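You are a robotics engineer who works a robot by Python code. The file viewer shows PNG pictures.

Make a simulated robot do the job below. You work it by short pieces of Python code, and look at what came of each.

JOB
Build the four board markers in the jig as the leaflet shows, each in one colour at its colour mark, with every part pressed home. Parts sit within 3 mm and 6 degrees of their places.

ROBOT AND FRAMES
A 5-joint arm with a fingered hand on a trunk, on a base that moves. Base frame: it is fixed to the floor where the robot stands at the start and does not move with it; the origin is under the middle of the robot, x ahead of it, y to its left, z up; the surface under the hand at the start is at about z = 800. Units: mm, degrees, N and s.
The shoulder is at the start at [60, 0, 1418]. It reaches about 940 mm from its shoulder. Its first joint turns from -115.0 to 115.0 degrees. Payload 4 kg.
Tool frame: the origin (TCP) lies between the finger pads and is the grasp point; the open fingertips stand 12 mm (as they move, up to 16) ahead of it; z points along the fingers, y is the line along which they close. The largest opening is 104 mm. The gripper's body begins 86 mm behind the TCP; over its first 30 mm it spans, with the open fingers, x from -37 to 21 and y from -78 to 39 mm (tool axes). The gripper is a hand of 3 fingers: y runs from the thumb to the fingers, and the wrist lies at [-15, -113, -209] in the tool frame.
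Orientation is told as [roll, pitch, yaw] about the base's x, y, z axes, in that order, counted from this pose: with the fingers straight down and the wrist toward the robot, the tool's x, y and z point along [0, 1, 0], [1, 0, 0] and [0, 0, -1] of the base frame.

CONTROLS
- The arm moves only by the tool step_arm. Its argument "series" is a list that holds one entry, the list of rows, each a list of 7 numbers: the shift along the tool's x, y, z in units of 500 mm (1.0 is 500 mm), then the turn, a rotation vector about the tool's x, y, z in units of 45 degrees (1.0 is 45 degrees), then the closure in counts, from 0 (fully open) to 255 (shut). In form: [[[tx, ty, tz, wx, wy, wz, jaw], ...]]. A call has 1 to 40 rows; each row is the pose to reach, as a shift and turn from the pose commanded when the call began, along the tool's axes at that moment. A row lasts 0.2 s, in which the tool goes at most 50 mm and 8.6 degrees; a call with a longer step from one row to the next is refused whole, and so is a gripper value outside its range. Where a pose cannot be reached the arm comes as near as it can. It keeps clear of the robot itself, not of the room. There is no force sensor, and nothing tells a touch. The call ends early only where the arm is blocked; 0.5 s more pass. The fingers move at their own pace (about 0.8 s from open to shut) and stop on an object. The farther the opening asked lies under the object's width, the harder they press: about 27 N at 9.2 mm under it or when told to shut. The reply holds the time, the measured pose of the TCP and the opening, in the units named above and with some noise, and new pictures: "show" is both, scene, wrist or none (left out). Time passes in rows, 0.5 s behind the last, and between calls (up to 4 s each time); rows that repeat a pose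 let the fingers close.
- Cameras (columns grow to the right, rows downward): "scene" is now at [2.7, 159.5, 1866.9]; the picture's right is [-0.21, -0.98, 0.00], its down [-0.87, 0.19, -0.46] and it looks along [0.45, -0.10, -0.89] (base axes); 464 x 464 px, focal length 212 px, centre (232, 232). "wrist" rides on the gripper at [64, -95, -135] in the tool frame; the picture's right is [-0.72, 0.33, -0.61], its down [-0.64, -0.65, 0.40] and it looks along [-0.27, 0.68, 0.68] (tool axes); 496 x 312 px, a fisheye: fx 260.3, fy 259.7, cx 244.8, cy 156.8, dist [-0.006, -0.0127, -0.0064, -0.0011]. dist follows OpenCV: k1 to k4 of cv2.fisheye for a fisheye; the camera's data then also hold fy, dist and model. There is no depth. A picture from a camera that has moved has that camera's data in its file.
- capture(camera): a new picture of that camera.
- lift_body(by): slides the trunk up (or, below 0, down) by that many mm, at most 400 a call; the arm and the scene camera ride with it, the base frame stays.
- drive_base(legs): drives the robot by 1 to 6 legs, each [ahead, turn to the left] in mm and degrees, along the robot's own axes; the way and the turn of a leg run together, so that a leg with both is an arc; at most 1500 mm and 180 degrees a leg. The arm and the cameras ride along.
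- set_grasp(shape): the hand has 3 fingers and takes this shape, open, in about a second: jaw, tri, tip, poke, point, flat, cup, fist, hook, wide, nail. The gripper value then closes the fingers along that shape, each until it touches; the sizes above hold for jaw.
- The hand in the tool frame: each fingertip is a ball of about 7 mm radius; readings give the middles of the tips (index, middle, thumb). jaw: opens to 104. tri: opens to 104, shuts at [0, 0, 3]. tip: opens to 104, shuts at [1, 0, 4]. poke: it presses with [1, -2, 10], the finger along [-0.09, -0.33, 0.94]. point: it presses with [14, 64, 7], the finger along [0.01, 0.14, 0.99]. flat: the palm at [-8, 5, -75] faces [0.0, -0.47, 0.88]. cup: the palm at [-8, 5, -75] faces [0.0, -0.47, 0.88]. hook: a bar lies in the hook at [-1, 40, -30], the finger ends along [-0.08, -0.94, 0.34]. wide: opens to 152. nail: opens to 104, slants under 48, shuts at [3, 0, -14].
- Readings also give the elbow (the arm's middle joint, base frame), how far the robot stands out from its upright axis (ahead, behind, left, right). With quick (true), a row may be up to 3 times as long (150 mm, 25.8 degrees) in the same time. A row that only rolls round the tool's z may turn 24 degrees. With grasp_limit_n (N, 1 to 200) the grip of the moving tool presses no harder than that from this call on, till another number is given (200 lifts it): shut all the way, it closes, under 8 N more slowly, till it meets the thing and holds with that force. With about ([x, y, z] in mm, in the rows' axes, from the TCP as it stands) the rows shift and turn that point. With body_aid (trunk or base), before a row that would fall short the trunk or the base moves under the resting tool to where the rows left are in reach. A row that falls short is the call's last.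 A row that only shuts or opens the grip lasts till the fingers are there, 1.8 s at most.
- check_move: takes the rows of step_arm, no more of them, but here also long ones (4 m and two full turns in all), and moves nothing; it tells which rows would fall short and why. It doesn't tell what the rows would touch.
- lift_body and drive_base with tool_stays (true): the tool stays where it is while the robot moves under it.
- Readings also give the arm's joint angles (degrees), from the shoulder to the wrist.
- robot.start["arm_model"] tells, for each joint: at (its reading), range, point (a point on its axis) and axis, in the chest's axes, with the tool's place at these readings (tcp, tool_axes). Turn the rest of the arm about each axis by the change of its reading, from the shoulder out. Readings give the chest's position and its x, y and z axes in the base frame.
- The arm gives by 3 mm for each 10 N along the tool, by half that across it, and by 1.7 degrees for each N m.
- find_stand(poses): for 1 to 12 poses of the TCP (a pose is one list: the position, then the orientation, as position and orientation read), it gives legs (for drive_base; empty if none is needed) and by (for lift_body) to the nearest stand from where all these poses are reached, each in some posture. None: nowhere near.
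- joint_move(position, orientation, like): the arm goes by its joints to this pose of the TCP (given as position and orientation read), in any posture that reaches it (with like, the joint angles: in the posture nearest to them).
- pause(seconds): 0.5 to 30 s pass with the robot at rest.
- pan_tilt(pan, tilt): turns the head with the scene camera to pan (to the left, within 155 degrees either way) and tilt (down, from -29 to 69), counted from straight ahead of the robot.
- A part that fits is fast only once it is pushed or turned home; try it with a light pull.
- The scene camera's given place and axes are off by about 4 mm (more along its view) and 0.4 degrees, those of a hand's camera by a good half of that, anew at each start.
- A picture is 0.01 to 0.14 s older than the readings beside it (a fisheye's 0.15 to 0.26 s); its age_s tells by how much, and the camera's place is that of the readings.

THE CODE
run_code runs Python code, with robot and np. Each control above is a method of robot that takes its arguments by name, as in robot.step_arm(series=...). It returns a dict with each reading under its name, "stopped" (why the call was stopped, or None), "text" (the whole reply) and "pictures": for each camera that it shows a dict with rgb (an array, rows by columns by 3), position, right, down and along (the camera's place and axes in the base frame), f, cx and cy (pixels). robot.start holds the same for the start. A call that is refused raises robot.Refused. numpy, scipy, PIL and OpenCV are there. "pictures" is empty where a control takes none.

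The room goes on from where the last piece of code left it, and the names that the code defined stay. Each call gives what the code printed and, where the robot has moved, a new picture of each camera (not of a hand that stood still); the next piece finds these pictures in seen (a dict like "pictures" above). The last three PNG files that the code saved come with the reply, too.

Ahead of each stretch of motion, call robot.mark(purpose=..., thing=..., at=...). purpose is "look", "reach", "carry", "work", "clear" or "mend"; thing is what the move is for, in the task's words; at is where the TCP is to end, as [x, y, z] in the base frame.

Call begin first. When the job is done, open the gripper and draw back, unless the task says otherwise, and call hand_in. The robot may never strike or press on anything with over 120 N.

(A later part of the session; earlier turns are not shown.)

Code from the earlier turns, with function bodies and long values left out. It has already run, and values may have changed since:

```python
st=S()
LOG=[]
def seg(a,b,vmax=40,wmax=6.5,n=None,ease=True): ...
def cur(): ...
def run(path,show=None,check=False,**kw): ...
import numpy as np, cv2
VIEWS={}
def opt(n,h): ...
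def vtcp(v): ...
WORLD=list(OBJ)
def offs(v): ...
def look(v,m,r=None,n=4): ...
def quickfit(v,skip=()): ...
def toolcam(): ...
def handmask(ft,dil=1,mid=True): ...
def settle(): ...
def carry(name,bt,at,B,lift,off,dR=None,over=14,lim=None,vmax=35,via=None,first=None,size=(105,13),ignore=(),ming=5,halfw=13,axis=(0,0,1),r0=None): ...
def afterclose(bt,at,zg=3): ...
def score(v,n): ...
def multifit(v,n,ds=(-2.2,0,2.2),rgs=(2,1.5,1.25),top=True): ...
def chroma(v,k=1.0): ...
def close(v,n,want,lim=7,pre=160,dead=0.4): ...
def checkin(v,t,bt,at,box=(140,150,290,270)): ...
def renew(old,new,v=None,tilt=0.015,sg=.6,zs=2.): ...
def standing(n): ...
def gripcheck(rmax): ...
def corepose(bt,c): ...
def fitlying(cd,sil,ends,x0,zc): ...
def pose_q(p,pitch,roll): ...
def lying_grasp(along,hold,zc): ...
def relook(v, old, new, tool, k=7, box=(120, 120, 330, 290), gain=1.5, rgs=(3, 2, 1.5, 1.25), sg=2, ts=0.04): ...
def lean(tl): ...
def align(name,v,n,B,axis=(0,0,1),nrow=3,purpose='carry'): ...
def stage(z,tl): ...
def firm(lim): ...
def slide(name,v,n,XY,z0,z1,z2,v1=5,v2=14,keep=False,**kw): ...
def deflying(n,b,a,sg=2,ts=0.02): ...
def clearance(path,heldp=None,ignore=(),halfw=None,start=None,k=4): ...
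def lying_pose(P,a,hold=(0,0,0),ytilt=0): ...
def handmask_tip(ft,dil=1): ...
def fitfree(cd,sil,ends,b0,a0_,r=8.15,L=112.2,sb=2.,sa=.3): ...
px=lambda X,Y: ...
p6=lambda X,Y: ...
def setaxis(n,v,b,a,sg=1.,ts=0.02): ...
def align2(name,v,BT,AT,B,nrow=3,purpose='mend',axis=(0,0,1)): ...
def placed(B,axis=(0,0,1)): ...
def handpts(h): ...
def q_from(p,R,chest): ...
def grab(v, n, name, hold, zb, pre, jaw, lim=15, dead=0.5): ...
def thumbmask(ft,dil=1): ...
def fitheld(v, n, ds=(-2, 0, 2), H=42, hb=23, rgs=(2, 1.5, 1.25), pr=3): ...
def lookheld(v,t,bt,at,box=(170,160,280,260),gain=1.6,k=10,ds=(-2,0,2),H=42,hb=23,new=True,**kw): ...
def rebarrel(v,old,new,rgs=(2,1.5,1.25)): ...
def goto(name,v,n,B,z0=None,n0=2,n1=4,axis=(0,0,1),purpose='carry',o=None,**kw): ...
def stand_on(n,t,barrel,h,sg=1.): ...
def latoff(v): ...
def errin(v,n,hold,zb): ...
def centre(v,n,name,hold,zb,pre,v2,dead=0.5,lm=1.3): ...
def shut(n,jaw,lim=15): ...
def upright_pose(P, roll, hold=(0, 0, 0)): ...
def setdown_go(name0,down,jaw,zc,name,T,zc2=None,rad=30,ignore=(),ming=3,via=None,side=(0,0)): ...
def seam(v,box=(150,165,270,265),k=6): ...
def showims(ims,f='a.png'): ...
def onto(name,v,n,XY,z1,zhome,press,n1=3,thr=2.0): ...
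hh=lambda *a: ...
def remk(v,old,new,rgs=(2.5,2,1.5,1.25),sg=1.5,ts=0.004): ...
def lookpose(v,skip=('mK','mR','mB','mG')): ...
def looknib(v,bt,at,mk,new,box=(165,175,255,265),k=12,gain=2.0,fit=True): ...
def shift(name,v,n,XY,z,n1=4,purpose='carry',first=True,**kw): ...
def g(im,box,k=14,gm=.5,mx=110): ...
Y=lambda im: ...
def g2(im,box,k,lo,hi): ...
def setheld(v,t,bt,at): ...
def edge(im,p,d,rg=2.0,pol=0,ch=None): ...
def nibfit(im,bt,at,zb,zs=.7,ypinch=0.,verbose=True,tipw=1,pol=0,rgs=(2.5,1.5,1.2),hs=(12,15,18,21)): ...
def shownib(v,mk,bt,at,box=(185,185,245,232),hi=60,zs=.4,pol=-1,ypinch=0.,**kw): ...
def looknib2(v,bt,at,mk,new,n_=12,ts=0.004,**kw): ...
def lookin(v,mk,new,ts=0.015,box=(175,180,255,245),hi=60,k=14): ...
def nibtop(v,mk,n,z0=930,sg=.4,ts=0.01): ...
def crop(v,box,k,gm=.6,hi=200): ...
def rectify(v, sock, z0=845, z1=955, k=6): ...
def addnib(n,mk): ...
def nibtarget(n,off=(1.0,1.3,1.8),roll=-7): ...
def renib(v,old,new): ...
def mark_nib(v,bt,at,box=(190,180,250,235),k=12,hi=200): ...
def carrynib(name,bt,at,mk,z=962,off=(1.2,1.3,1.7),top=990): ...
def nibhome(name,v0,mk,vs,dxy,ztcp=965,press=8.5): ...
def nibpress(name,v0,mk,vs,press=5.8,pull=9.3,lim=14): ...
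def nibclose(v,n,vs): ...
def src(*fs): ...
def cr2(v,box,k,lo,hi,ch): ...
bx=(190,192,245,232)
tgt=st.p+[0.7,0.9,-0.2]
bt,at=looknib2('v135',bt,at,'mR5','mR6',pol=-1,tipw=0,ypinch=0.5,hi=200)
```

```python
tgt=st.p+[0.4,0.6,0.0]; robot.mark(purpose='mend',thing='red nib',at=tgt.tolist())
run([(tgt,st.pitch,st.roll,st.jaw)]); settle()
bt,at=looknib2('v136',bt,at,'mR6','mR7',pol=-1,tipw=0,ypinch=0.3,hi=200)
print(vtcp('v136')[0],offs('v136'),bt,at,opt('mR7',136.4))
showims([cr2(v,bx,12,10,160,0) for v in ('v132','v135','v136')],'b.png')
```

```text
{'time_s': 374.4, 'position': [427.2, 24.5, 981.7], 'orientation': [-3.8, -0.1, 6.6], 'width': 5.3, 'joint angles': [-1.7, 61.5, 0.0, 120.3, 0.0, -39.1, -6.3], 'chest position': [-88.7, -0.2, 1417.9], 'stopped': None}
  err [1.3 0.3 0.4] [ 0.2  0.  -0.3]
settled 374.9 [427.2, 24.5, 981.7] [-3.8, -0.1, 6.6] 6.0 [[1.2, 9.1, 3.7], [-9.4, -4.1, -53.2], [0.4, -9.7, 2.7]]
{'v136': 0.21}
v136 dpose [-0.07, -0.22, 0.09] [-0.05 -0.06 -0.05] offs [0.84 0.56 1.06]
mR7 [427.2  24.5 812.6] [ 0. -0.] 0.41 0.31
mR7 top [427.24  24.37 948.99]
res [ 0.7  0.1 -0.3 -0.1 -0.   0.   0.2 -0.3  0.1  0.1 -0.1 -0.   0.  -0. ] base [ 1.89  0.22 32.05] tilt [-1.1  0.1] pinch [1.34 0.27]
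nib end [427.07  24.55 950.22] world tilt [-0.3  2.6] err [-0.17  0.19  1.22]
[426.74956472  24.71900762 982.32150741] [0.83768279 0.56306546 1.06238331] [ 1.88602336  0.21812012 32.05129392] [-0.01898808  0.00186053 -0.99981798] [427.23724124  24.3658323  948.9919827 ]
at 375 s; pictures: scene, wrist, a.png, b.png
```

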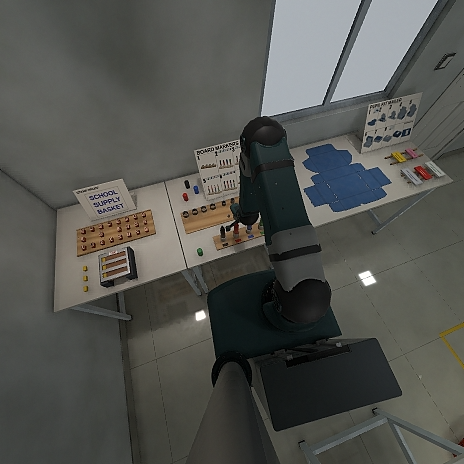

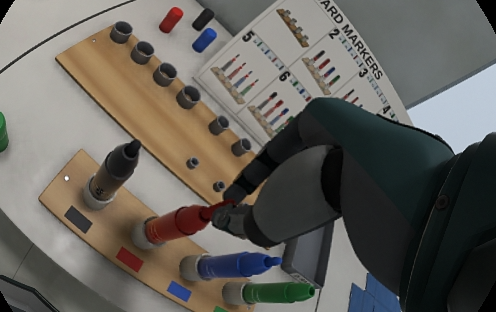

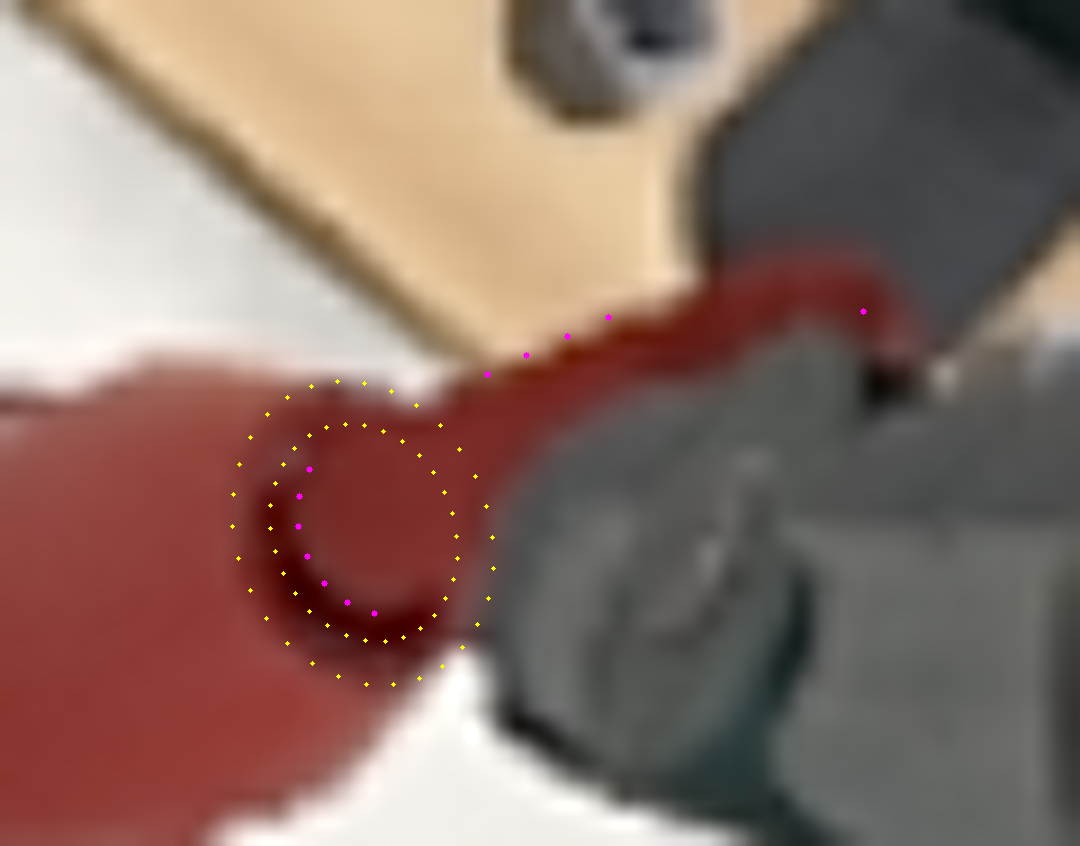

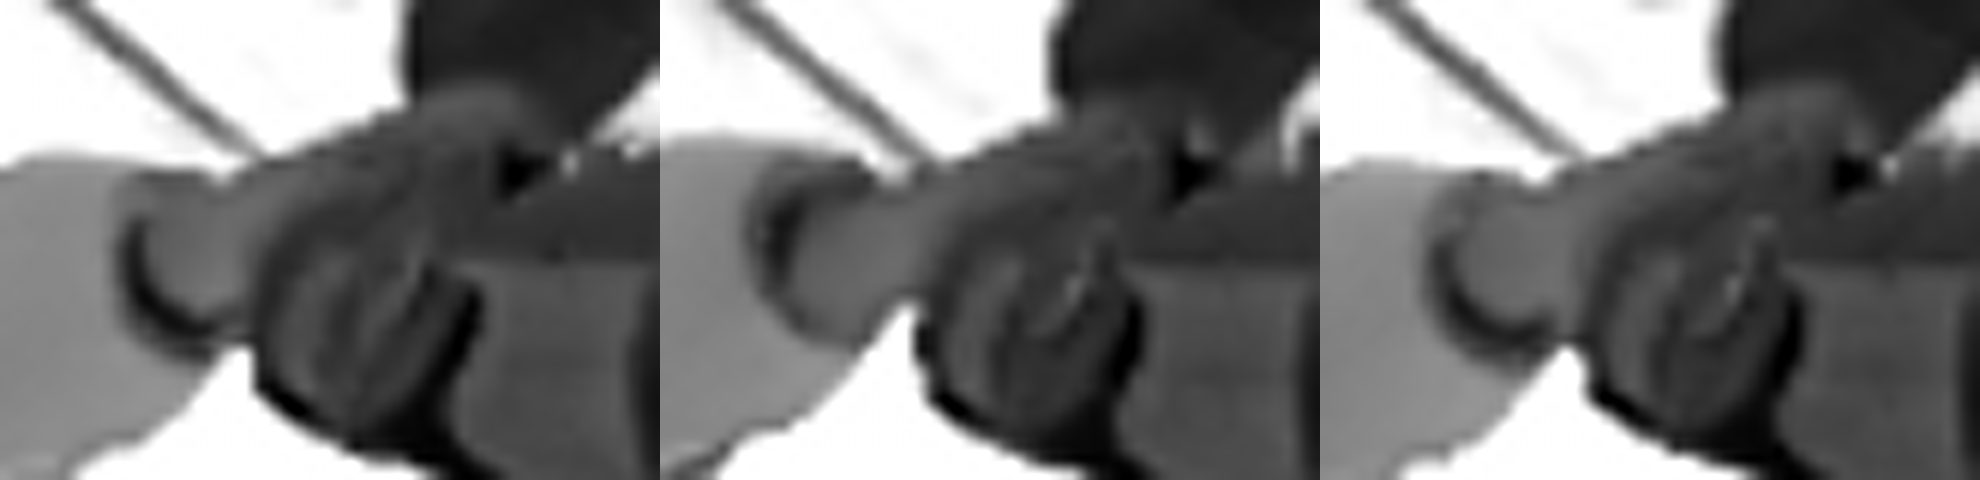

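```python
for c_,r_ in LOG[-42:]:
    print(np.round(c_[0],1), (np.array(r_['position'])-c_[0]).round(1), r_['joint angles'], r_['chest position'], r_['orientation'])
print(st.last.keys())
```

```text
[415.9  96.4 972.2] [-0.4  1.4  1.9] [-10.9, 62.8, 0.0, 119.7, 0.0, -40.2, -5.3] [-88.9, 0.8, 1417.5] [-3.3, -0.6, 15.0]
[415.9  96.4 993.2] [0.9 0.6 1.3] [-10.9, 59.5, 0.0, 121.7, 0.0, -38.9, -5.4] [-88.7, 0.9, 1417.6] [-3.3, -0.5, 15.0]
[418.6  94.4 983.4] [1.  0.7 2.6] [-10.6, 61.2, 0.0, 120.3, 0.0, -39.1, -5.1] [-88.8, 0.9, 1417.6] [-3.1, -0.5, 14.7]
[421.4  93.  976.7] [-0.4  1.3  1.7] [-10.4, 62.4, 0.0, 119.2, 0.0, -39.2, -5.3] [-88.8, 0.9, 1417.6] [-3.1, -0.5, 14.6]
[420.9  91.9 972.5] [-0.4  0.4  2.2] [-10.2, 63.1, 0.0, 118.8, 0.0, -39.6, -5.1] [-88.8, 0.9, 1417.6] [-3.1, -0.6, 14.1]
[419.7  92.8 960.5] [-0.4  1.1  1.2] [-10.3, 65.1, 0.0, 117.8, 0.0, -40.5, -5.0] [-88.8, 0.9, 1417.6] [-3.0, -0.6, 14.1]
[418.9  94.6 960.5] [-0.7  1.4  0.6] [-10.7, 65.3, 0.0, 117.7, 0.0, -40.6, -5.1] [-88.8, 0.8, 1417.6] [-3.1, -0.5, 14.7]
[418.5  96.  963.7] [0.1 0.3 0.3] [-10.7, 64.6, 0.0, 118.2, 0.0, -40.4, -5.1] [-88.8, 0.9, 1417.6] [-3.1, -0.5, 14.7]
[418.5  96.  956.7] [0.7 0.2 2.7] [-10.7, 65.5, 0.0, 117.5, 0.0, -40.6, -5.1] [-88.9, 0.7, 1417.6] [-3.1, -0.5, 14.7]
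[417.9  97.4 962.2] [-1.   0.3  2.2] [-10.9, 64.9, 0.0, 118.1, 0.0, -40.6, -5.0] [-88.8, 0.9, 1417.6] [-3.0, -0.6, 14.8]
[417.9  97.4 961.2] [0.6 0.8 2.4] [-11.0, 64.9, 0.0, 118.0, 0.0, -40.5, -4.9] [-88.8, 0.9, 1417.6] [-3.0, -0.6, 14.8]
[417.9  97.4 955.7] [0.9 1.2 5.3] [-11.0, 65.4, 0.0, 117.4, 0.0, -40.7, -4.8] [-89.4, -0.3, 1418.2] [-3.0, -0.8, 14.8]
[417.9  97.4 964.7] [1.2 1.3 2.7] [-11.0, 64.3, 0.0, 118.1, 0.0, -40.1, -4.9] [-89.6, -0.0, 1417.5] [-3.0, -0.5, 14.7]
[416.7  96.9 961.2] [1.5 1.9 1. ] [-11.0, 64.9, 0.0, 118.0, 0.0, -40.5, -4.9] [-89.7, -0.1, 1417.5] [-3.0, -0.5, 14.7]
[416.7  96.9 962.2] [1.2 1.1 2.4] [-10.9, 64.7, 0.0, 118.2, 0.0, -40.5, -5.0] [-89.6, -0.1, 1417.5] [-3.0, -0.5, 14.7]
[564.7 -17.8 838.8] [2.4 0.4 0.5] [2.7, 90.7, 0.0, 71.5, 0.0, -19.4, -6.9] [-89.5, -0.0, 1417.5] [-4.2, 0.1, 2.7]
[563.6 -17.1 838.7] [0.6 0.7 1.2] [2.6, 90.6, 0.0, 71.9, 0.0, -19.8, -6.8] [-89.6, -0.2, 1417.5] [-4.0, -0.1, 2.7]
[563.6 -17.1 838.7] [0.9 0.8 1.2] [2.6, 90.6, 0.0, 71.9, 0.0, -19.8, -6.8] [-89.4, -0.1, 1417.5] [-4.0, -0.1, 2.6]
[563.7 -17.8 838.7] [1.3 0.4 1.5] [2.7, 90.6, 0.0, 71.9, 0.0, -19.8, -6.9] [-89.6, -0.1, 1417.5] [-4.0, -0.1, 2.6]
[563.7 -17.8 838.7] [1.4 0.4 1.5] [2.7, 90.6, 0.0, 71.9, 0.0, -19.8, -6.9] [-89.5, -0.1, 1417.5] [-4.0, -0.1, 2.6]
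[436.1 -51.8 992.3] [-0.1 -0.9  1. ] [7.6, 59.5, 0.0, 119.6, 0.0, -36.4, -6.4] [-89.8, -0.2, 1417.5] [-4.0, -0.1, -2.6]
[437.3 -52.7 981.4] [1.2 0.3 0.7] [7.7, 61.6, 0.0, 117.9, 0.0, -36.8, -6.5] [-89.6, -0.1, 1417.5] [-3.9, 0.0, -2.6]
[437.4 -52.3 977.1] [0.9 1.2 0.1] [7.6, 62.5, 0.0, 117.4, 0.0, -37.2, -6.4] [-89.5, -0.1, 1417.5] [-3.8, -0.2, -2.6]
[436.6 -52.1 964.4] [1.  0.5 2.1] [7.6, 64.5, 0.0, 116.3, 0.0, -38.1, -6.4] [-89.6, -0.1, 1417.5] [-3.8, -0.2, -2.6]
[436.6 -52.1 955.9] [-0.2  0.3  3.2] [7.6, 65.8, 0.0, 115.2, 0.0, -38.5, -6.4] [-89.9, -0.2, 1417.5] [-3.8, -0.3, -2.6]
[436.6 -52.1 965.4] [-0.3 -0.1  0.9] [7.6, 64.4, 0.0, 116.3, 0.0, -38.0, -6.4] [-89.6, -0.2, 1417.5] [-3.8, -0.2, -2.6]
[435.4 -51.2 961.9] [ 0.4 -0.9  0.8] [7.6, 64.9, 0.0, 116.1, 0.0, -38.3, -6.4] [-89.5, -0.2, 1417.5] [-3.8, -0.2, -2.6]
[435.4 -51.2 961.9] [ 0.4 -0.9  1. ] [7.6, 64.9, 0.0, 116.1, 0.0, -38.3, -6.4] [-89.6, -0.1, 1417.5] [-3.8, -0.2, -2.6]
[435.4 -51.2 956.1] [ 1.9 -0.1  4. ] [7.5, 65.5, 0.0, 115.6, 0.0, -38.5, -6.3] [-89.1, -0.8, 1417.9] [-3.8, -0.2, -2.5]
[435.4 -51.2 965.4] [ 1.7 -0.8  1.7] [7.6, 64.4, 0.0, 116.4, 0.0, -38.0, -6.4] [-88.7, -0.3, 1417.9] [-3.9, -0.1, -2.6]
[434.8 -52.  961.2] [ 2.2 -1.   1.8] [7.7, 65.0, 0.0, 115.9, 0.0, -38.2, -6.5] [-88.7, -0.2, 1417.9] [-3.9, -0.1, -2.6]
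[434.8 -52.  962.2] [ 0.7 -1.3  1.6] [7.7, 64.8, 0.0, 116.2, 0.0, -38.3, -6.5] [-88.7, -0.2, 1417.9] [-3.9, -0.1, -2.6]
[570.9 -71.2 838.9] [-1.3  1.9  1.7] [7.7, 91.5, 0.0, 69.2, 0.0, -18.0, -6.5] [-88.7, -0.3, 1417.9] [-3.9, 0.0, -2.6]
[572.4 -71.6 839.4] [-2.7  2.5  1.5] [7.7, 91.4, 0.0, 69.3, 0.0, -18.1, -6.5] [-88.7, -0.3, 1417.9] [-3.9, -0.1, -2.6]
[572.8 -72.2 839.4] [-0.6  1.1 -0.3] [7.8, 91.6, 0.0, 69.0, 0.0, -17.9, -6.5] [-88.6, -0.3, 1417.9] [-4.0, -0.1, -2.5]
[572.8 -72.2 839.4] [-0.7  1.1 -0.3] [7.8, 91.5, 0.0, 69.0, 0.0, -17.9, -6.5] [-88.7, -0.3, 1417.9] [-4.0, -0.1, -2.5]
[426.4  22.3 992.2] [ 0.6 -0.1  1.5] [-1.4, 59.4, 0.0, 121.4, 0.0, -38.2, -6.5] [-88.7, -0.2, 1417.9] [-3.9, -0.1, 6.5]
[424.7  24.1 981.7] [1.1 1.1 0.9] [-1.7, 61.3, 0.0, 120.5, 0.0, -39.1, -6.3] [-88.7, -0.2, 1417.9] [-3.8, -0.1, 6.7]
[424.8  24.1 976.9] [1.3 1.5 3.1] [-1.8, 62.0, 0.0, 120.1, 0.0, -39.5, -6.2] [-88.9, -0.3, 1417.9] [-3.7, -0.2, 6.8]
[424.8  22.7 981.5] [-0.6  0.4  0.7] [-1.5, 61.4, 0.0, 120.5, 0.0, -39.2, -6.4] [-88.7, -0.1, 1417.9] [-4.0, -0.1, 6.5]
[425.5  23.6 981.3] [-1.2 -0.6  0.9] [-1.5, 61.4, 0.0, 120.5, 0.0, -39.2, -6.4] [-88.7, -0.2, 1417.9] [-4.0, -0.1, 6.5]
[425.9  24.2 981.3] [1.3 0.3 0.4] [-1.7, 61.5, 0.0, 120.3, 0.0, -39.1, -6.3] [-88.7, -0.2, 1417.9] [-3.8, -0.1, 6.6]
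dict_keys(['stopped', 'text', 'time_s', 'position', 'orientation', 'width', 'shape', 'fingertips', 'joint angles', 'elbow', 'trunk travel left (down, up)', 'robot x, y, heading', 'stands out', 'chest position', 'chest axes', 'head pan, tilt', 'pictures'])
at 375 s; pictures: none, as the robot has not moved
```

```python
tgt=st.p+[-0.1,-0.7,-4.6]; robot.mark(purpose='carry',thing='red nib',at=tgt.tolist())
run([(st.p+[-0.1,-0.7,-0.9],st.pitch,st.roll,st.jaw),(st.p+[-0.1,-0.7,-2.5],st.pitch,st.roll,st.jaw),(tgt,st.pitch,st.roll,st.jaw)]); settle()
look('v137',handmask(st.last['fingertips']),n=12); quickfit('v137',[m for m in WORLD if m[0]=='m'])
print(vtcp('v137')[0],offs('v137'))
showims([cr2(v,bx,12,10,160,0) for v in ('v133','v136','v137')],'b.png')
showims([crop(v,bx,12) for v in ('v133','v136','v137')],'a.png')
```

```text
{'time_s': 376.0, 'position': [425.8, 23.7, 979.6], 'orientation': [-3.8, -0.2, 6.6], 'width': 4.4, 'joint angles': [-1.6, 62.1, 0.0, 120.1, 0.0, -39.5, -6.3], 'chest position': [-88.8, -0.3, 1417.9], 'stopped': None}
  err [-0.   0.2  2.9] [ 0.2 -0.1 -0.2]
settled 376.5 [425.6, 23.7, 979.3] [-3.8, -0.1, 6.6] 7.1 [[0.5, 9.0, 4.5], [-8.9, -3.7, -52.8], [0.4, -9.7, 2.7]]
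{'v137': 0.22}
v137 dpose [0.02, 0.17, 0.06] [-0.07 -0.05 -0.03] offs [-0.26  0.48  2.36]
[425.55254904  23.93515592 979.01586145] [-0.25933289  0.47921376  2.35673735]
at 377 s; pictures: scene, wrist, b.png, a.png
```

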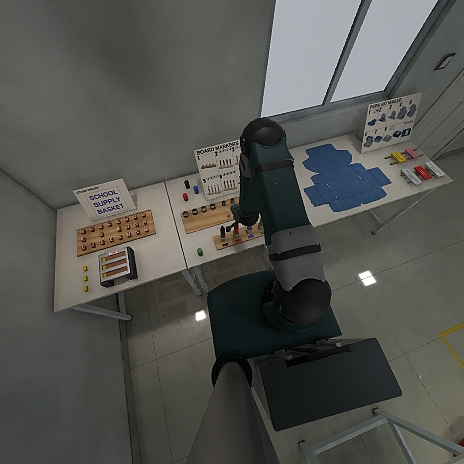

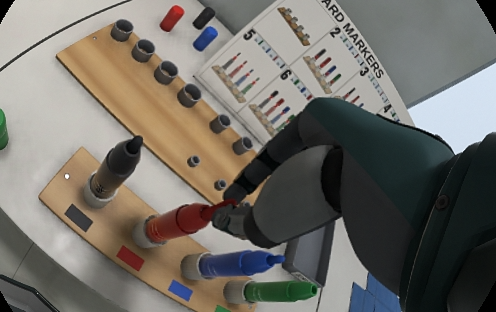

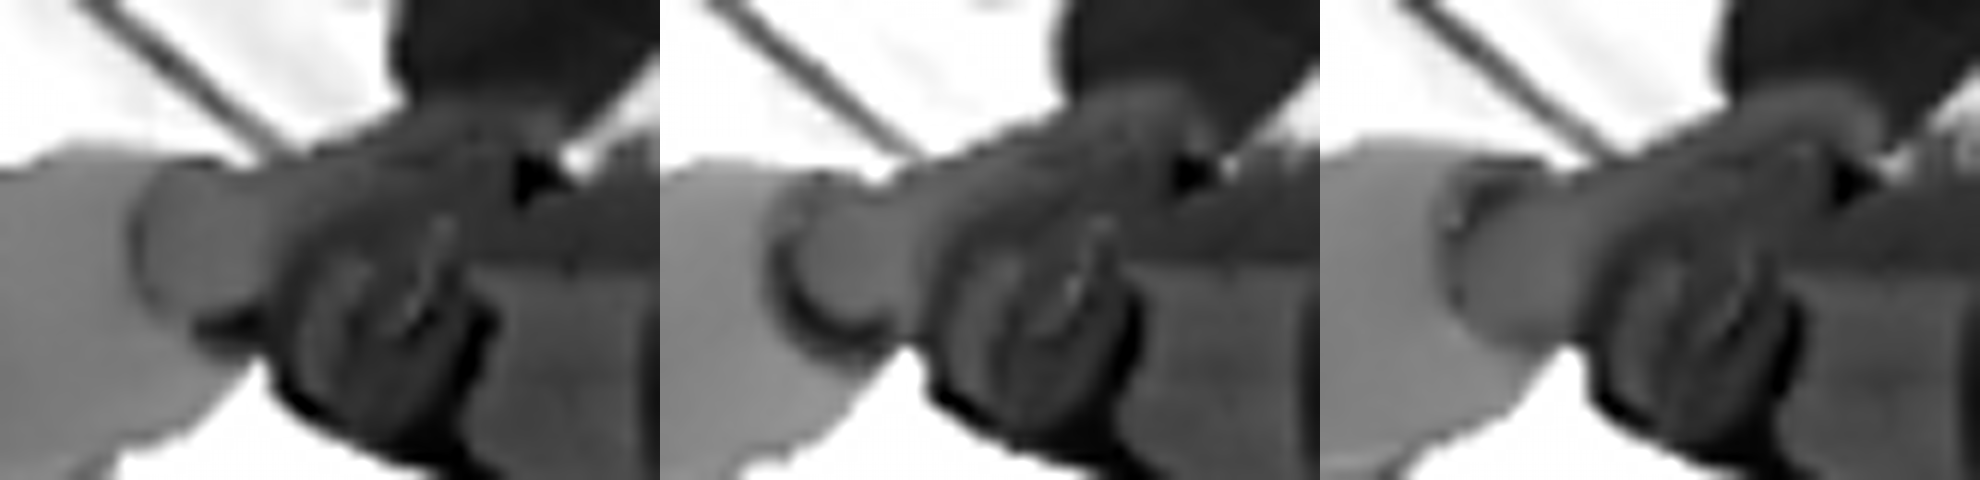

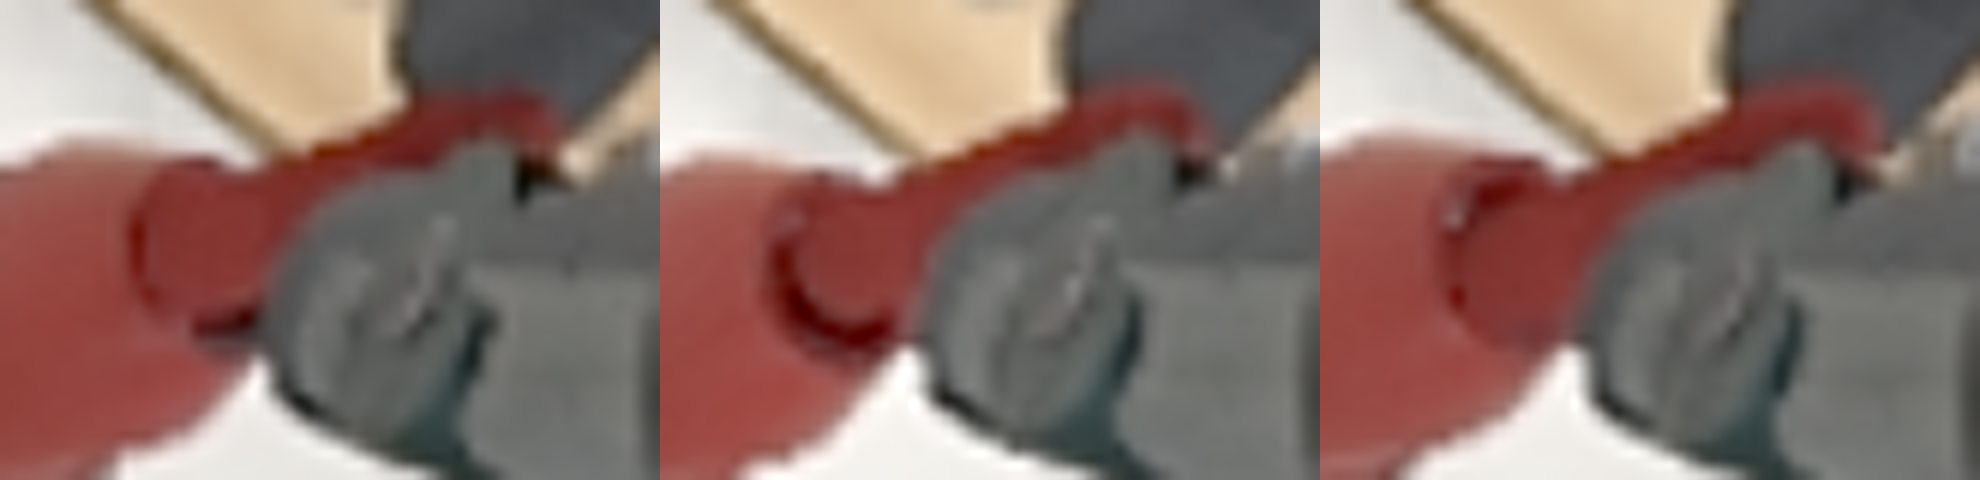

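```python
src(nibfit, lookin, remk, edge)
v='v137'; VIEWS[v]['free2']=thumbmask(st.last['fingertips']); remk(v,'mR7','mR8',ts=0.01)
b_=bt-[0,0,1.7]; setheld(v,'nib',b_,at)
b2,a2=shownib(v,'mR8',b_,at,hi=200,pol=-1,tipw=0.5,ypinch=0.3,zs=1.0)
showims([crop(v,(190,195,230,228),24,gm=1,hi=170)],'b.png')
```

```text
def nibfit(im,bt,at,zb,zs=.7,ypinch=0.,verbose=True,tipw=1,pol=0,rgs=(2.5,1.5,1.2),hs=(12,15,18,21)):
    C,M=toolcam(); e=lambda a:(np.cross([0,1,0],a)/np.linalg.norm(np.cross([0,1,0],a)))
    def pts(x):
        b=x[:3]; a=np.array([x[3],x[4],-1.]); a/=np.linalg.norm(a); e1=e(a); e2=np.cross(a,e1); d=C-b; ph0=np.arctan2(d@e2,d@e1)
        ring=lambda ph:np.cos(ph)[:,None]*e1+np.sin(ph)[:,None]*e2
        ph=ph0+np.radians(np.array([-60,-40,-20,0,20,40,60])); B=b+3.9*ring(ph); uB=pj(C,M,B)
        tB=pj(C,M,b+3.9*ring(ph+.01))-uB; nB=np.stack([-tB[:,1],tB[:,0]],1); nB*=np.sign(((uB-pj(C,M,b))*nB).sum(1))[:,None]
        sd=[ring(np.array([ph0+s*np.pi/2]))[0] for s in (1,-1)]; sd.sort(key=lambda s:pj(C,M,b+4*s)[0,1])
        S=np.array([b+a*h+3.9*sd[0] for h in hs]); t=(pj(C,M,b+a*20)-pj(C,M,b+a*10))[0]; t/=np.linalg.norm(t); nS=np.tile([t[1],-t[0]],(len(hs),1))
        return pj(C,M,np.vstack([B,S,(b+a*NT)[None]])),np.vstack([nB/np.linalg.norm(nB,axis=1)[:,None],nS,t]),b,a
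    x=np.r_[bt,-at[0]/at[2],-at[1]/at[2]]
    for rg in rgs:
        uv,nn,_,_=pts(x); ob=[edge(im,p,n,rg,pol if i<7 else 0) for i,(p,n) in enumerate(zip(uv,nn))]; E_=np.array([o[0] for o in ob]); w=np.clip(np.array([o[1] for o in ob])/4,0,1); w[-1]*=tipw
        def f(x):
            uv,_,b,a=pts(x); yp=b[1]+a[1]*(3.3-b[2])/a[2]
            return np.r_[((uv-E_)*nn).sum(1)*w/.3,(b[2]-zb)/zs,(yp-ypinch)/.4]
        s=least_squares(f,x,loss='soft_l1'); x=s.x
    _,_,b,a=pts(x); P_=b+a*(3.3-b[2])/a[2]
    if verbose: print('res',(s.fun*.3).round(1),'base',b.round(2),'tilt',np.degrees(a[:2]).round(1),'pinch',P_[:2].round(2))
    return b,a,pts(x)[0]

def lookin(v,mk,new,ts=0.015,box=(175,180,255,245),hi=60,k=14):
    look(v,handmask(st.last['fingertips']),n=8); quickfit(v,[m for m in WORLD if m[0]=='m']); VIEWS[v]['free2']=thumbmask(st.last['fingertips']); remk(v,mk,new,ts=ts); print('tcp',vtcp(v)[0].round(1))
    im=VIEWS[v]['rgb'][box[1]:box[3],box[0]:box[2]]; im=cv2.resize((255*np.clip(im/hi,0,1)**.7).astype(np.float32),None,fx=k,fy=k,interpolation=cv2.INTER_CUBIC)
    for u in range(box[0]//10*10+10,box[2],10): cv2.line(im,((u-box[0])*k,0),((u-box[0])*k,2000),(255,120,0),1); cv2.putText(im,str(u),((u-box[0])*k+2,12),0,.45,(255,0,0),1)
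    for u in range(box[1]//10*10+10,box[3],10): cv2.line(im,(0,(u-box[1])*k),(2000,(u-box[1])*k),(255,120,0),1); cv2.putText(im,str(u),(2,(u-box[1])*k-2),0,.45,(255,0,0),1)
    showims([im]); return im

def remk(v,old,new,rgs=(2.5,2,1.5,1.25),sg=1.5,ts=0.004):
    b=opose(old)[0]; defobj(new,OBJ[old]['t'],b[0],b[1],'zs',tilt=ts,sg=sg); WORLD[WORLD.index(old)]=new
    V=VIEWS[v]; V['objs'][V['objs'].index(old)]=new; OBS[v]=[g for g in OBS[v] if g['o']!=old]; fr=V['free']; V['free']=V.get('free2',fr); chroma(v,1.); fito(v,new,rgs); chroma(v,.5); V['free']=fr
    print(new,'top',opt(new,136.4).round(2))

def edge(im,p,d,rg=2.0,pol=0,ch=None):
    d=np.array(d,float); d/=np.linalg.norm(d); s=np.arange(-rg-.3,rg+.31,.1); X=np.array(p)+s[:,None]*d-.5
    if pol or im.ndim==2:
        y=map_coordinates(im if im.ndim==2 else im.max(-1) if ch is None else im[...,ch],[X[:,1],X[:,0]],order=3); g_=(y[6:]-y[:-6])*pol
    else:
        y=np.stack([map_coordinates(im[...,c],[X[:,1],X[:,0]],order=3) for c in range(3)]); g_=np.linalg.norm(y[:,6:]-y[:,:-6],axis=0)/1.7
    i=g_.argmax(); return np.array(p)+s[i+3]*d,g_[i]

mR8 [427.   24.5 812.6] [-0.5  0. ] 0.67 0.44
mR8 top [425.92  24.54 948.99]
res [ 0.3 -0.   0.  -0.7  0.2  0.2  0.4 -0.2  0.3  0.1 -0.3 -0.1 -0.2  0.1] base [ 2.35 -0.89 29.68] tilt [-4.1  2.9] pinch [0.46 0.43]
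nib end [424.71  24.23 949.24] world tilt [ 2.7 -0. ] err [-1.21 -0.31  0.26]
at 377 s; pictures: a.png, b.png
```

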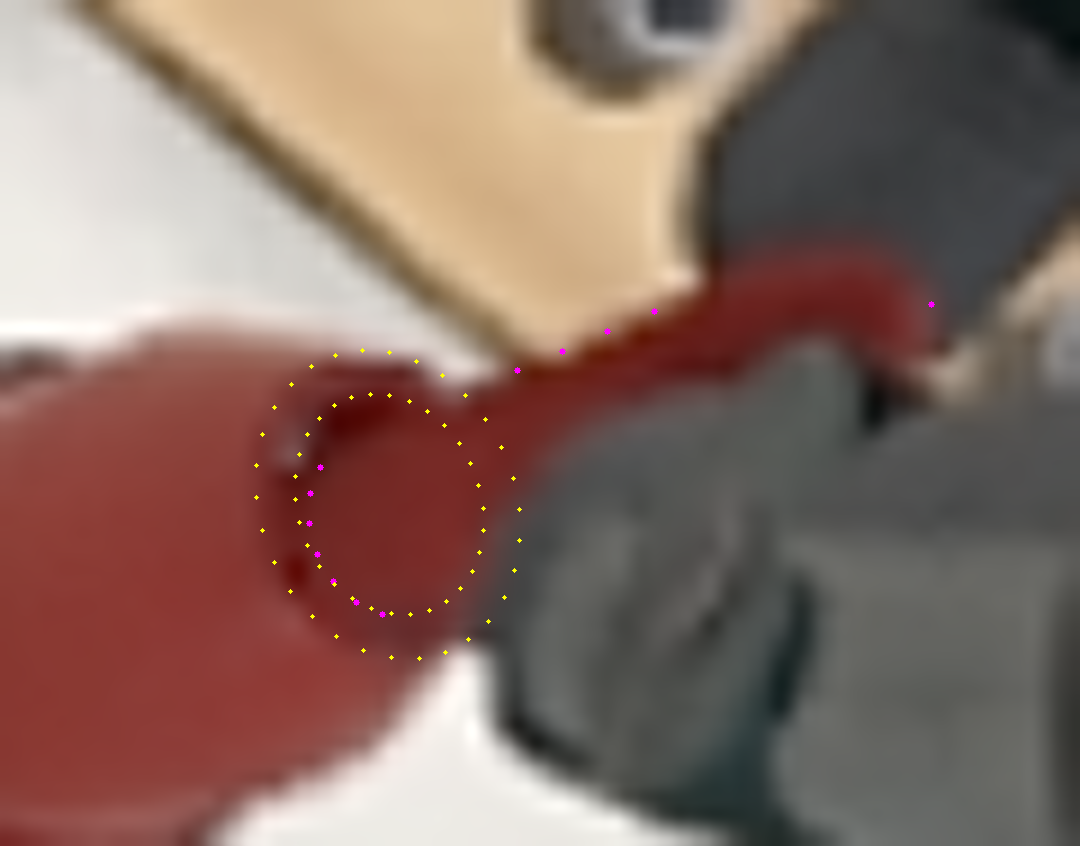

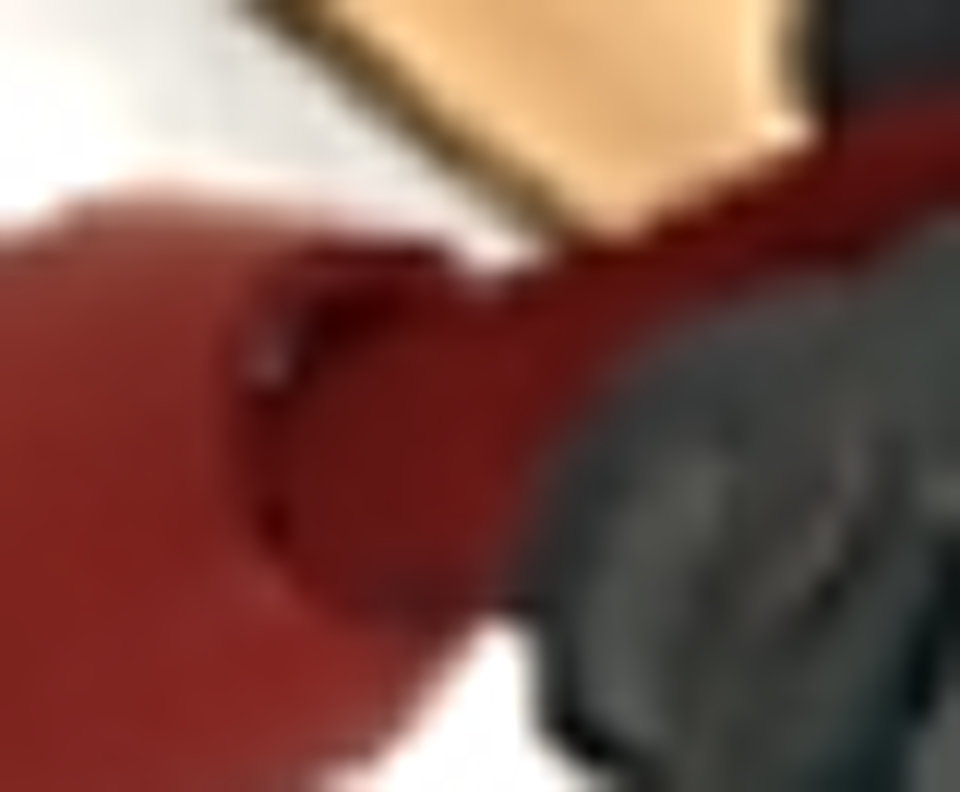

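```python
tgt=st.p+[0.7,0.0,4.1]; robot.mark(purpose='mend',thing='red nib',at=tgt.tolist())
run([(tgt,st.pitch,st.roll,st.jaw)]); settle()
bt,at=looknib2('v138',bt,at,'mR8','mR9',pol=-1,tipw=0.3,ypinch=0.3,hi=200,ts=0.008)
print(vtcp('v138')[0],offs('v138'),bt,at,opt('mR9',136.4))
showims([cr2(v,bx,12,10,160,0) for v in ('v136','v137','v138')],'b.png')
```

```text
{'time_s': 377.1, 'position': [428.1, 22.5, 982.0], 'orientation': [-3.9, -0.1, 6.6], 'width': 6.3, 'joint angles': [-1.6, 61.5, 0.0, 120.3, 0.0, -39.1, -6.4], 'chest position': [-88.7, -0.2, 1417.9], 'stopped': None}
  err [ 1.6 -1.   1.2] [ 0.1  0.  -0.2]
settled 377.6 [428.4, 22.5, 981.9] [-3.9, -0.1, 6.6] 6.3 [[1.2, 10.2, 4.6], [-8.9, -3.7, -52.8], [0.4, -9.7, 2.7]]
{'v138': 0.24}
v138 dpose [-0.88, 0.15, -0.01] [ 0.01  0.02 -0.07] offs [0.44 0.37 1.24]
mR9 [427.3  24.5 812.6] [-0.1 -0.1] 0.61 0.4
mR9 top [427.12  24.35 948.99]
res [ 0.   0.1  0.  -0.1 -0.1  0.3 -0.1 -0.3 -0.1  0.3 -0.1 -0.1 -0.1  0.1] base [ 2.26  0.55 31.97] tilt [-2.3 -0.3] pinch [1.09 0.42]
nib end [427.55  24.05 949.96] world tilt [-0.6  1.4] err [ 0.43 -0.3   0.97]
[426.94764711  23.82545604 982.00335065] [0.43576518 0.36951387 1.24422655] [ 2.25760636  0.55015628 31.96546768] [-0.04078151 -0.00460568 -0.99915747] [427.12234134  24.35273419 948.99181656]
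at 378 s; pictures: scene, wrist, a.png, b.png
```

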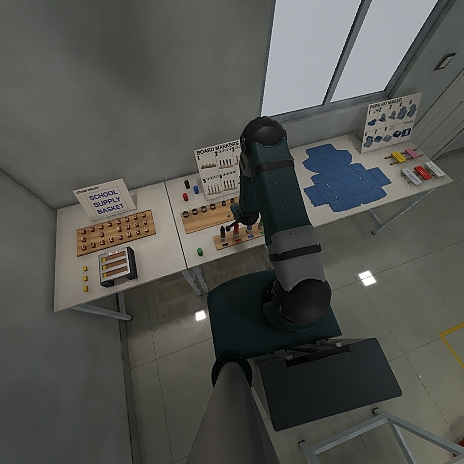

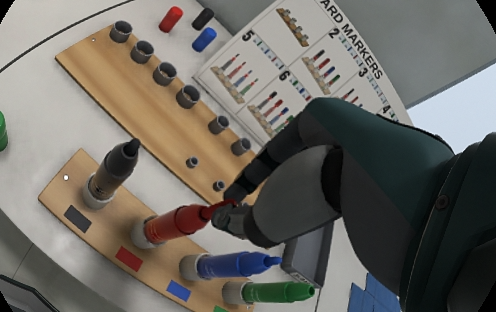

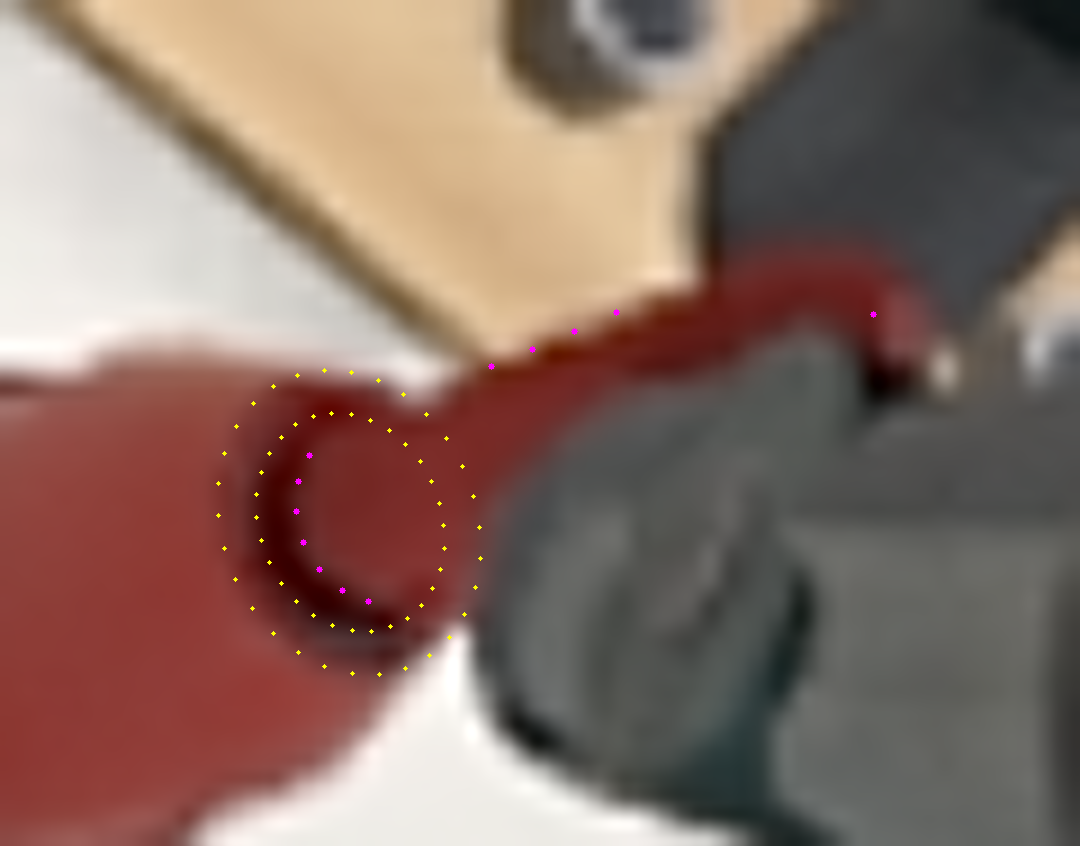

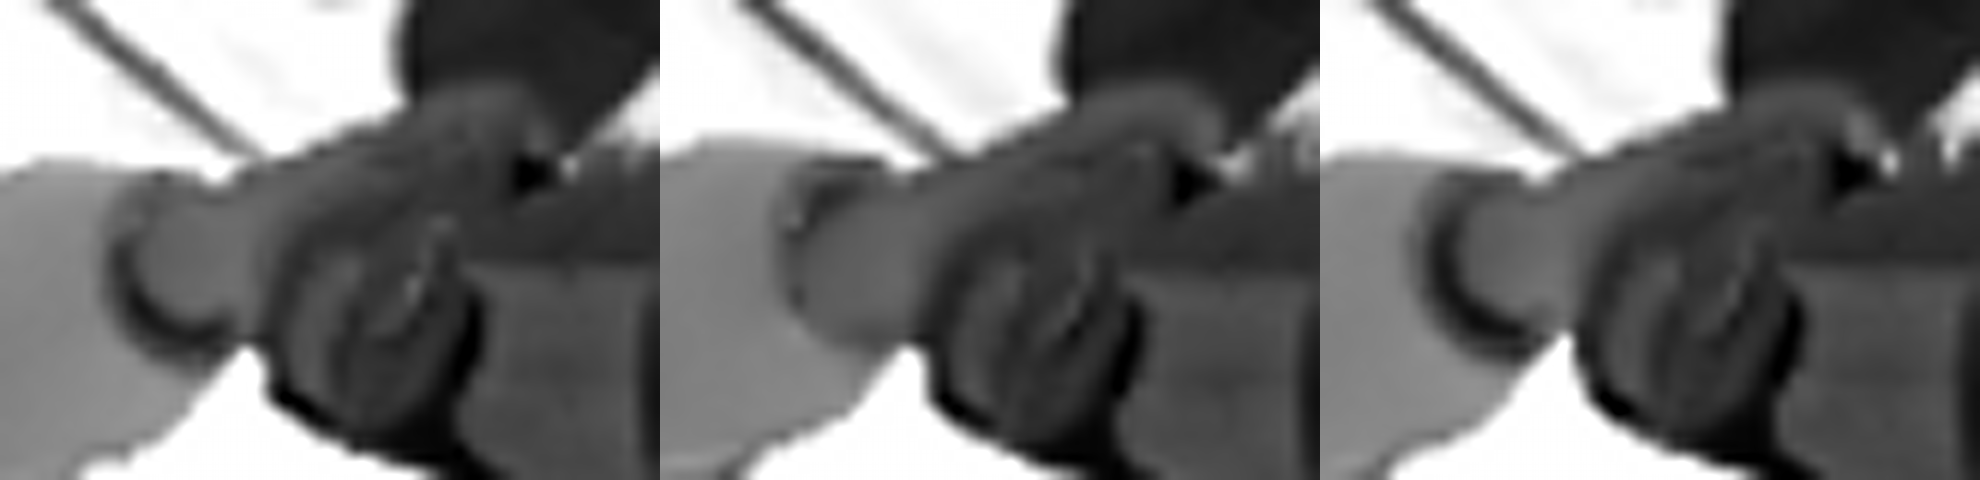

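```python
tgt=st.p+[0.5,0.0,-4.8]; robot.mark(purpose='carry',thing='red nib',at=tgt.tolist())
run([(st.p+[0.5,0,-1.8],st.pitch,st.roll,st.jaw),(tgt,st.pitch,st.roll,st.jaw)]); settle()
look('v139',handmask(st.last['fingertips']),n=12); quickfit('v139',[m for m in WORLD if m[0]=='m'])
print(vtcp('v139')[0],offs('v139'))
showims([cr2(v,bx,12,10,160,0) for v in ('v137','v138','v139')],'b.png')
showims([crop(v,bx,12) for v in ('v137','v138','v139')],'a.png')
```

```text
{'time_s': 378.3, 'position': [427.6, 25.1, 977.8], 'orientation': [-3.7, -0.1, 6.7], 'width': 6.3, 'joint angles': [-1.8, 62.3, 0.0, 119.5, 0.0, -39.2, -6.2], 'chest position': [-88.6, -0.2, 1417.9], 'stopped': None}
  err [0.6 1.6 1.8] [ 0.3  0.1 -0.1]
settled 378.8 [427.4, 25.0, 977.8] [-3.7, -0.2, 6.7] 6.3 [[1.2, 10.2, 4.6], [-8.9, -3.7, -52.8], [0.4, -9.7, 2.7]]
{'v139': 0.23}
v139 dpose [-0.58, -0.15, -0.24] [-0.09  0.03 -0.07] offs [0.83 2.02 1.53]
[427.83961429  25.47113275 977.48936064] [0.82773236 2.01519059 1.53023653]
at 379 s; pictures: scene, wrist, b.png, a.png
```

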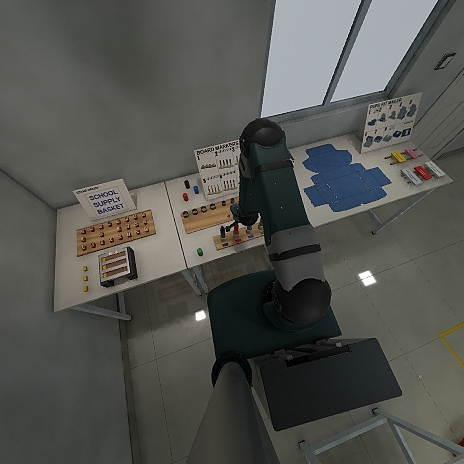

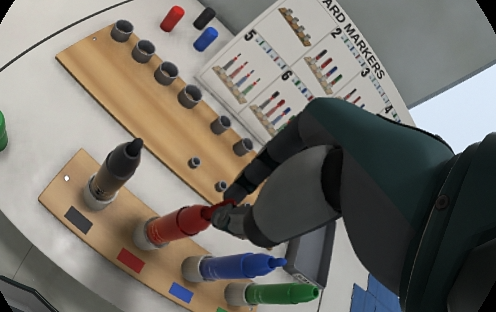

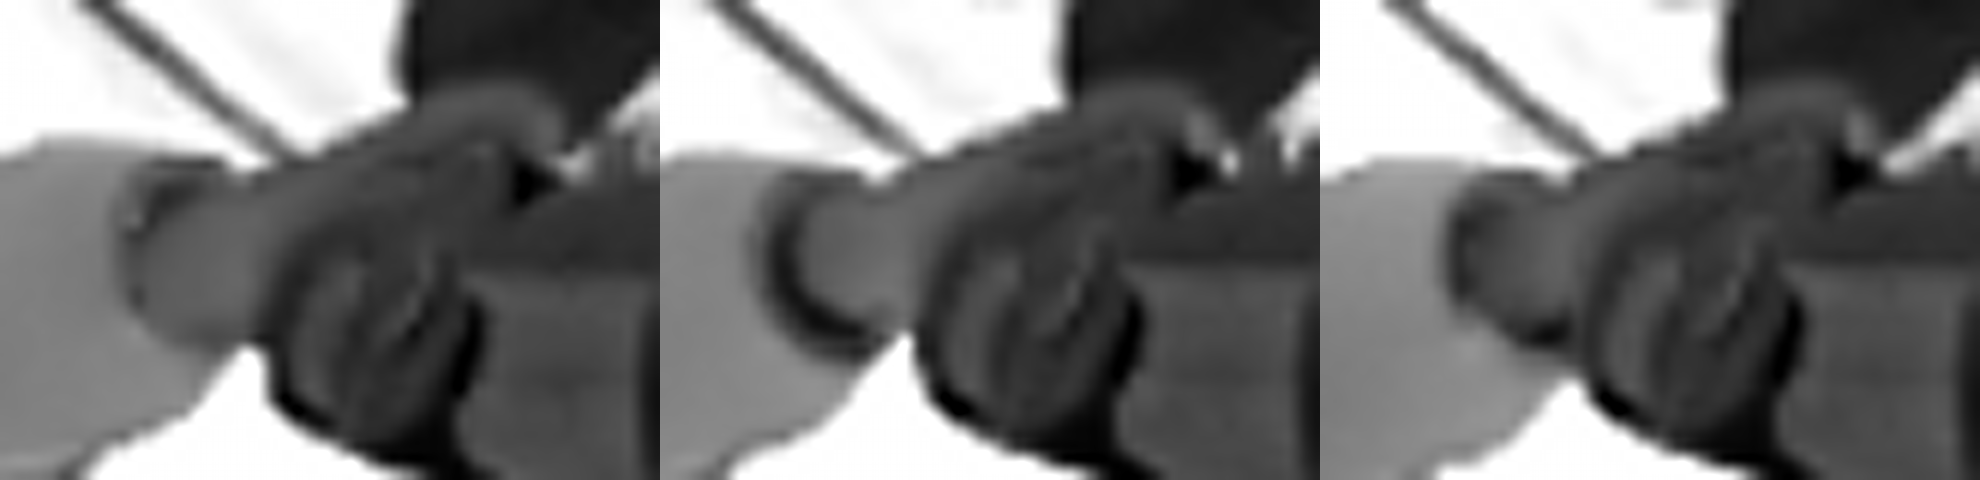

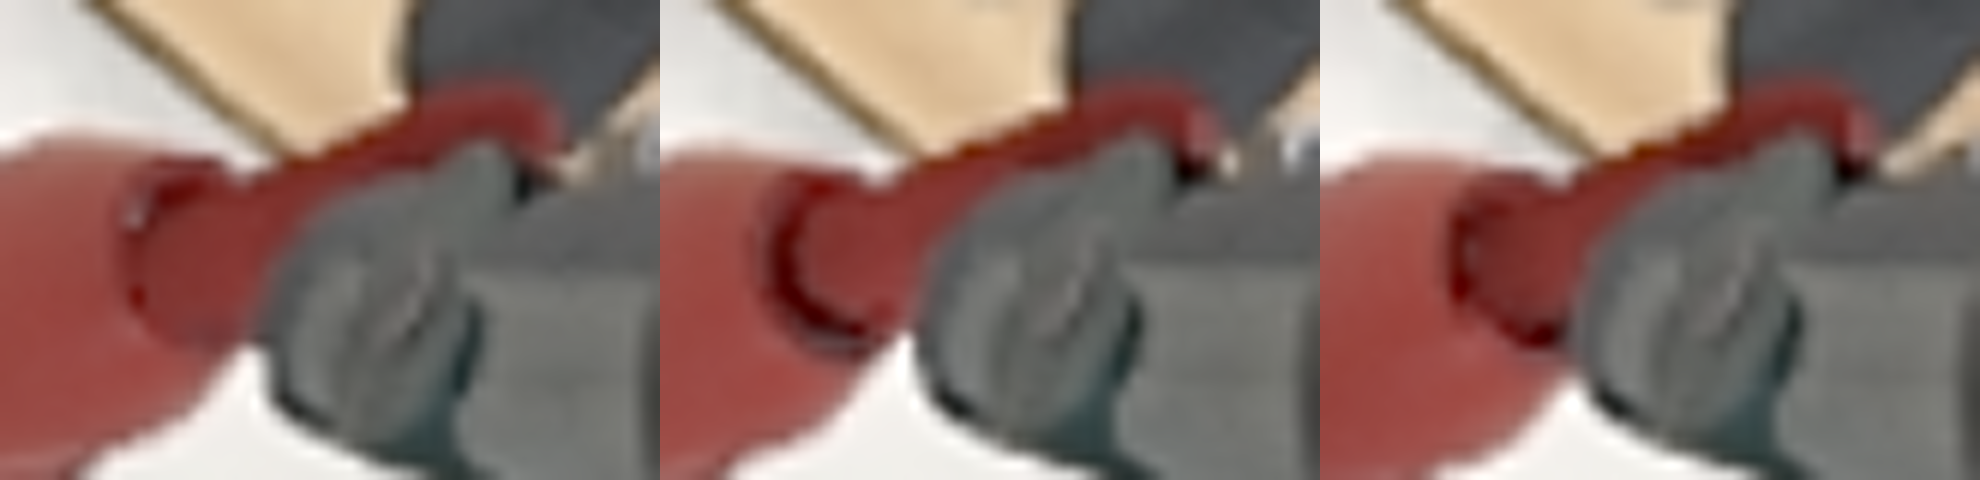

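```python
def nibhome(name,v0,mk,vs,dxy,ztcp=965,press=8.0,lim=9):
    z0=vtcp(v0)[0][2]; B=(st.p+[dxy[0],dxy[1],ztcp-z0],st.pitch,st.roll,st.jaw); robot.mark(purpose='work',thing=name,at=(B[0]-[0,0,press]).tolist())
    run(seg(cur(),B,n=4)); r=run(seg(cur(),(B[0]-[0,0,press],)+B[1:],n=3),grasp_limit_n=lim); print(r['fingertips']); settle()
    look(vs[0],handmask(st.last['fingertips']),n=8); quickfit(vs[0],[m for m in WORLD if m[0]=='m']); print('tcp',vtcp(vs[0])[0].round(1))
nibhome('red nib','v139','mR9',('v140',),(-1.0,-1.3))
showims([crop(v,(180,185,245,240),11) for v in ('v139','v140','v122')])
```

```text
{'time_s': 379.9, 'position': [428.5, 22.1, 964.4], 'orientation': [-3.9, -0.1, 6.6], 'width': 6.3, 'joint angles': [-1.6, 64.6, 0.0, 118.1, 0.0, -40.0, -6.4], 'chest position': [-88.7, -0.2, 1417.9], 'stopped': None}
  err [ 2.5 -0.1  0.9] [ 0.1  0.  -0. ]
{'time_s': 381.0, 'position': [427.8, 22.9, 958.5], 'orientation': [-3.8, -0.3, 6.6], 'width': 4.4, 'joint angles': [-1.6, 65.6, 0.0, 117.4, 0.0, -40.4, -6.4], 'chest position': [-89.0, -0.2, 1417.9], 'stopped': None}
  err [1.8 0.7 3. ] [ 0.2 -0.2 -0. ]
[[1.4, 8.5, 3.7], [-9.5, -4.6, -53.9], [-1.3, -10.4, 3.8]]
settled 381.5 [427.7, 23.0, 958.4] [-3.8, -0.3, 6.6] 3.9 [[1.4, 8.5, 3.7], [-9.0, -3.8, -51.5], [-0.2, -10.4, 2.9]]
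{'v140': 0.23}
v140 dpose [-0.17, -0.3, 0.06] [-0.08 -0.   -0.11] offs [1.67 1.35 3.33]
tcp [427.7  23.5 958.8]
at 381 s; pictures: scene, wrist
```

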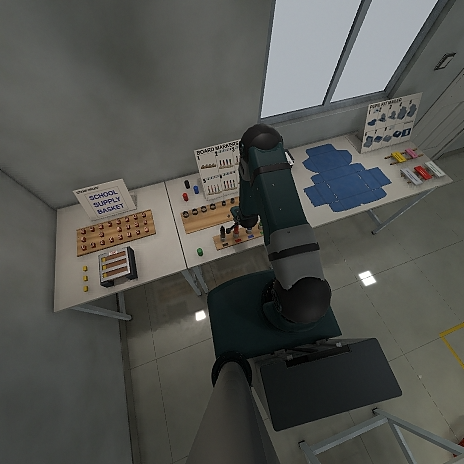

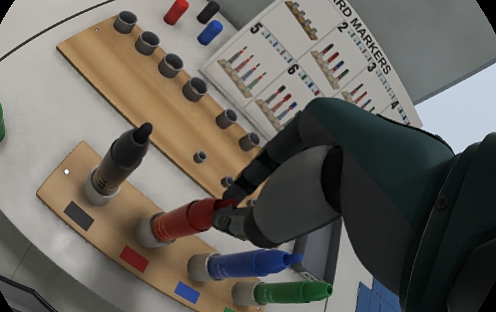

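```python
showims([crop(v,(180,185,245,240),10) for v in ('v140','v122','v125')],'c.png')
```

```text
at 381 s; pictures: c.png
```

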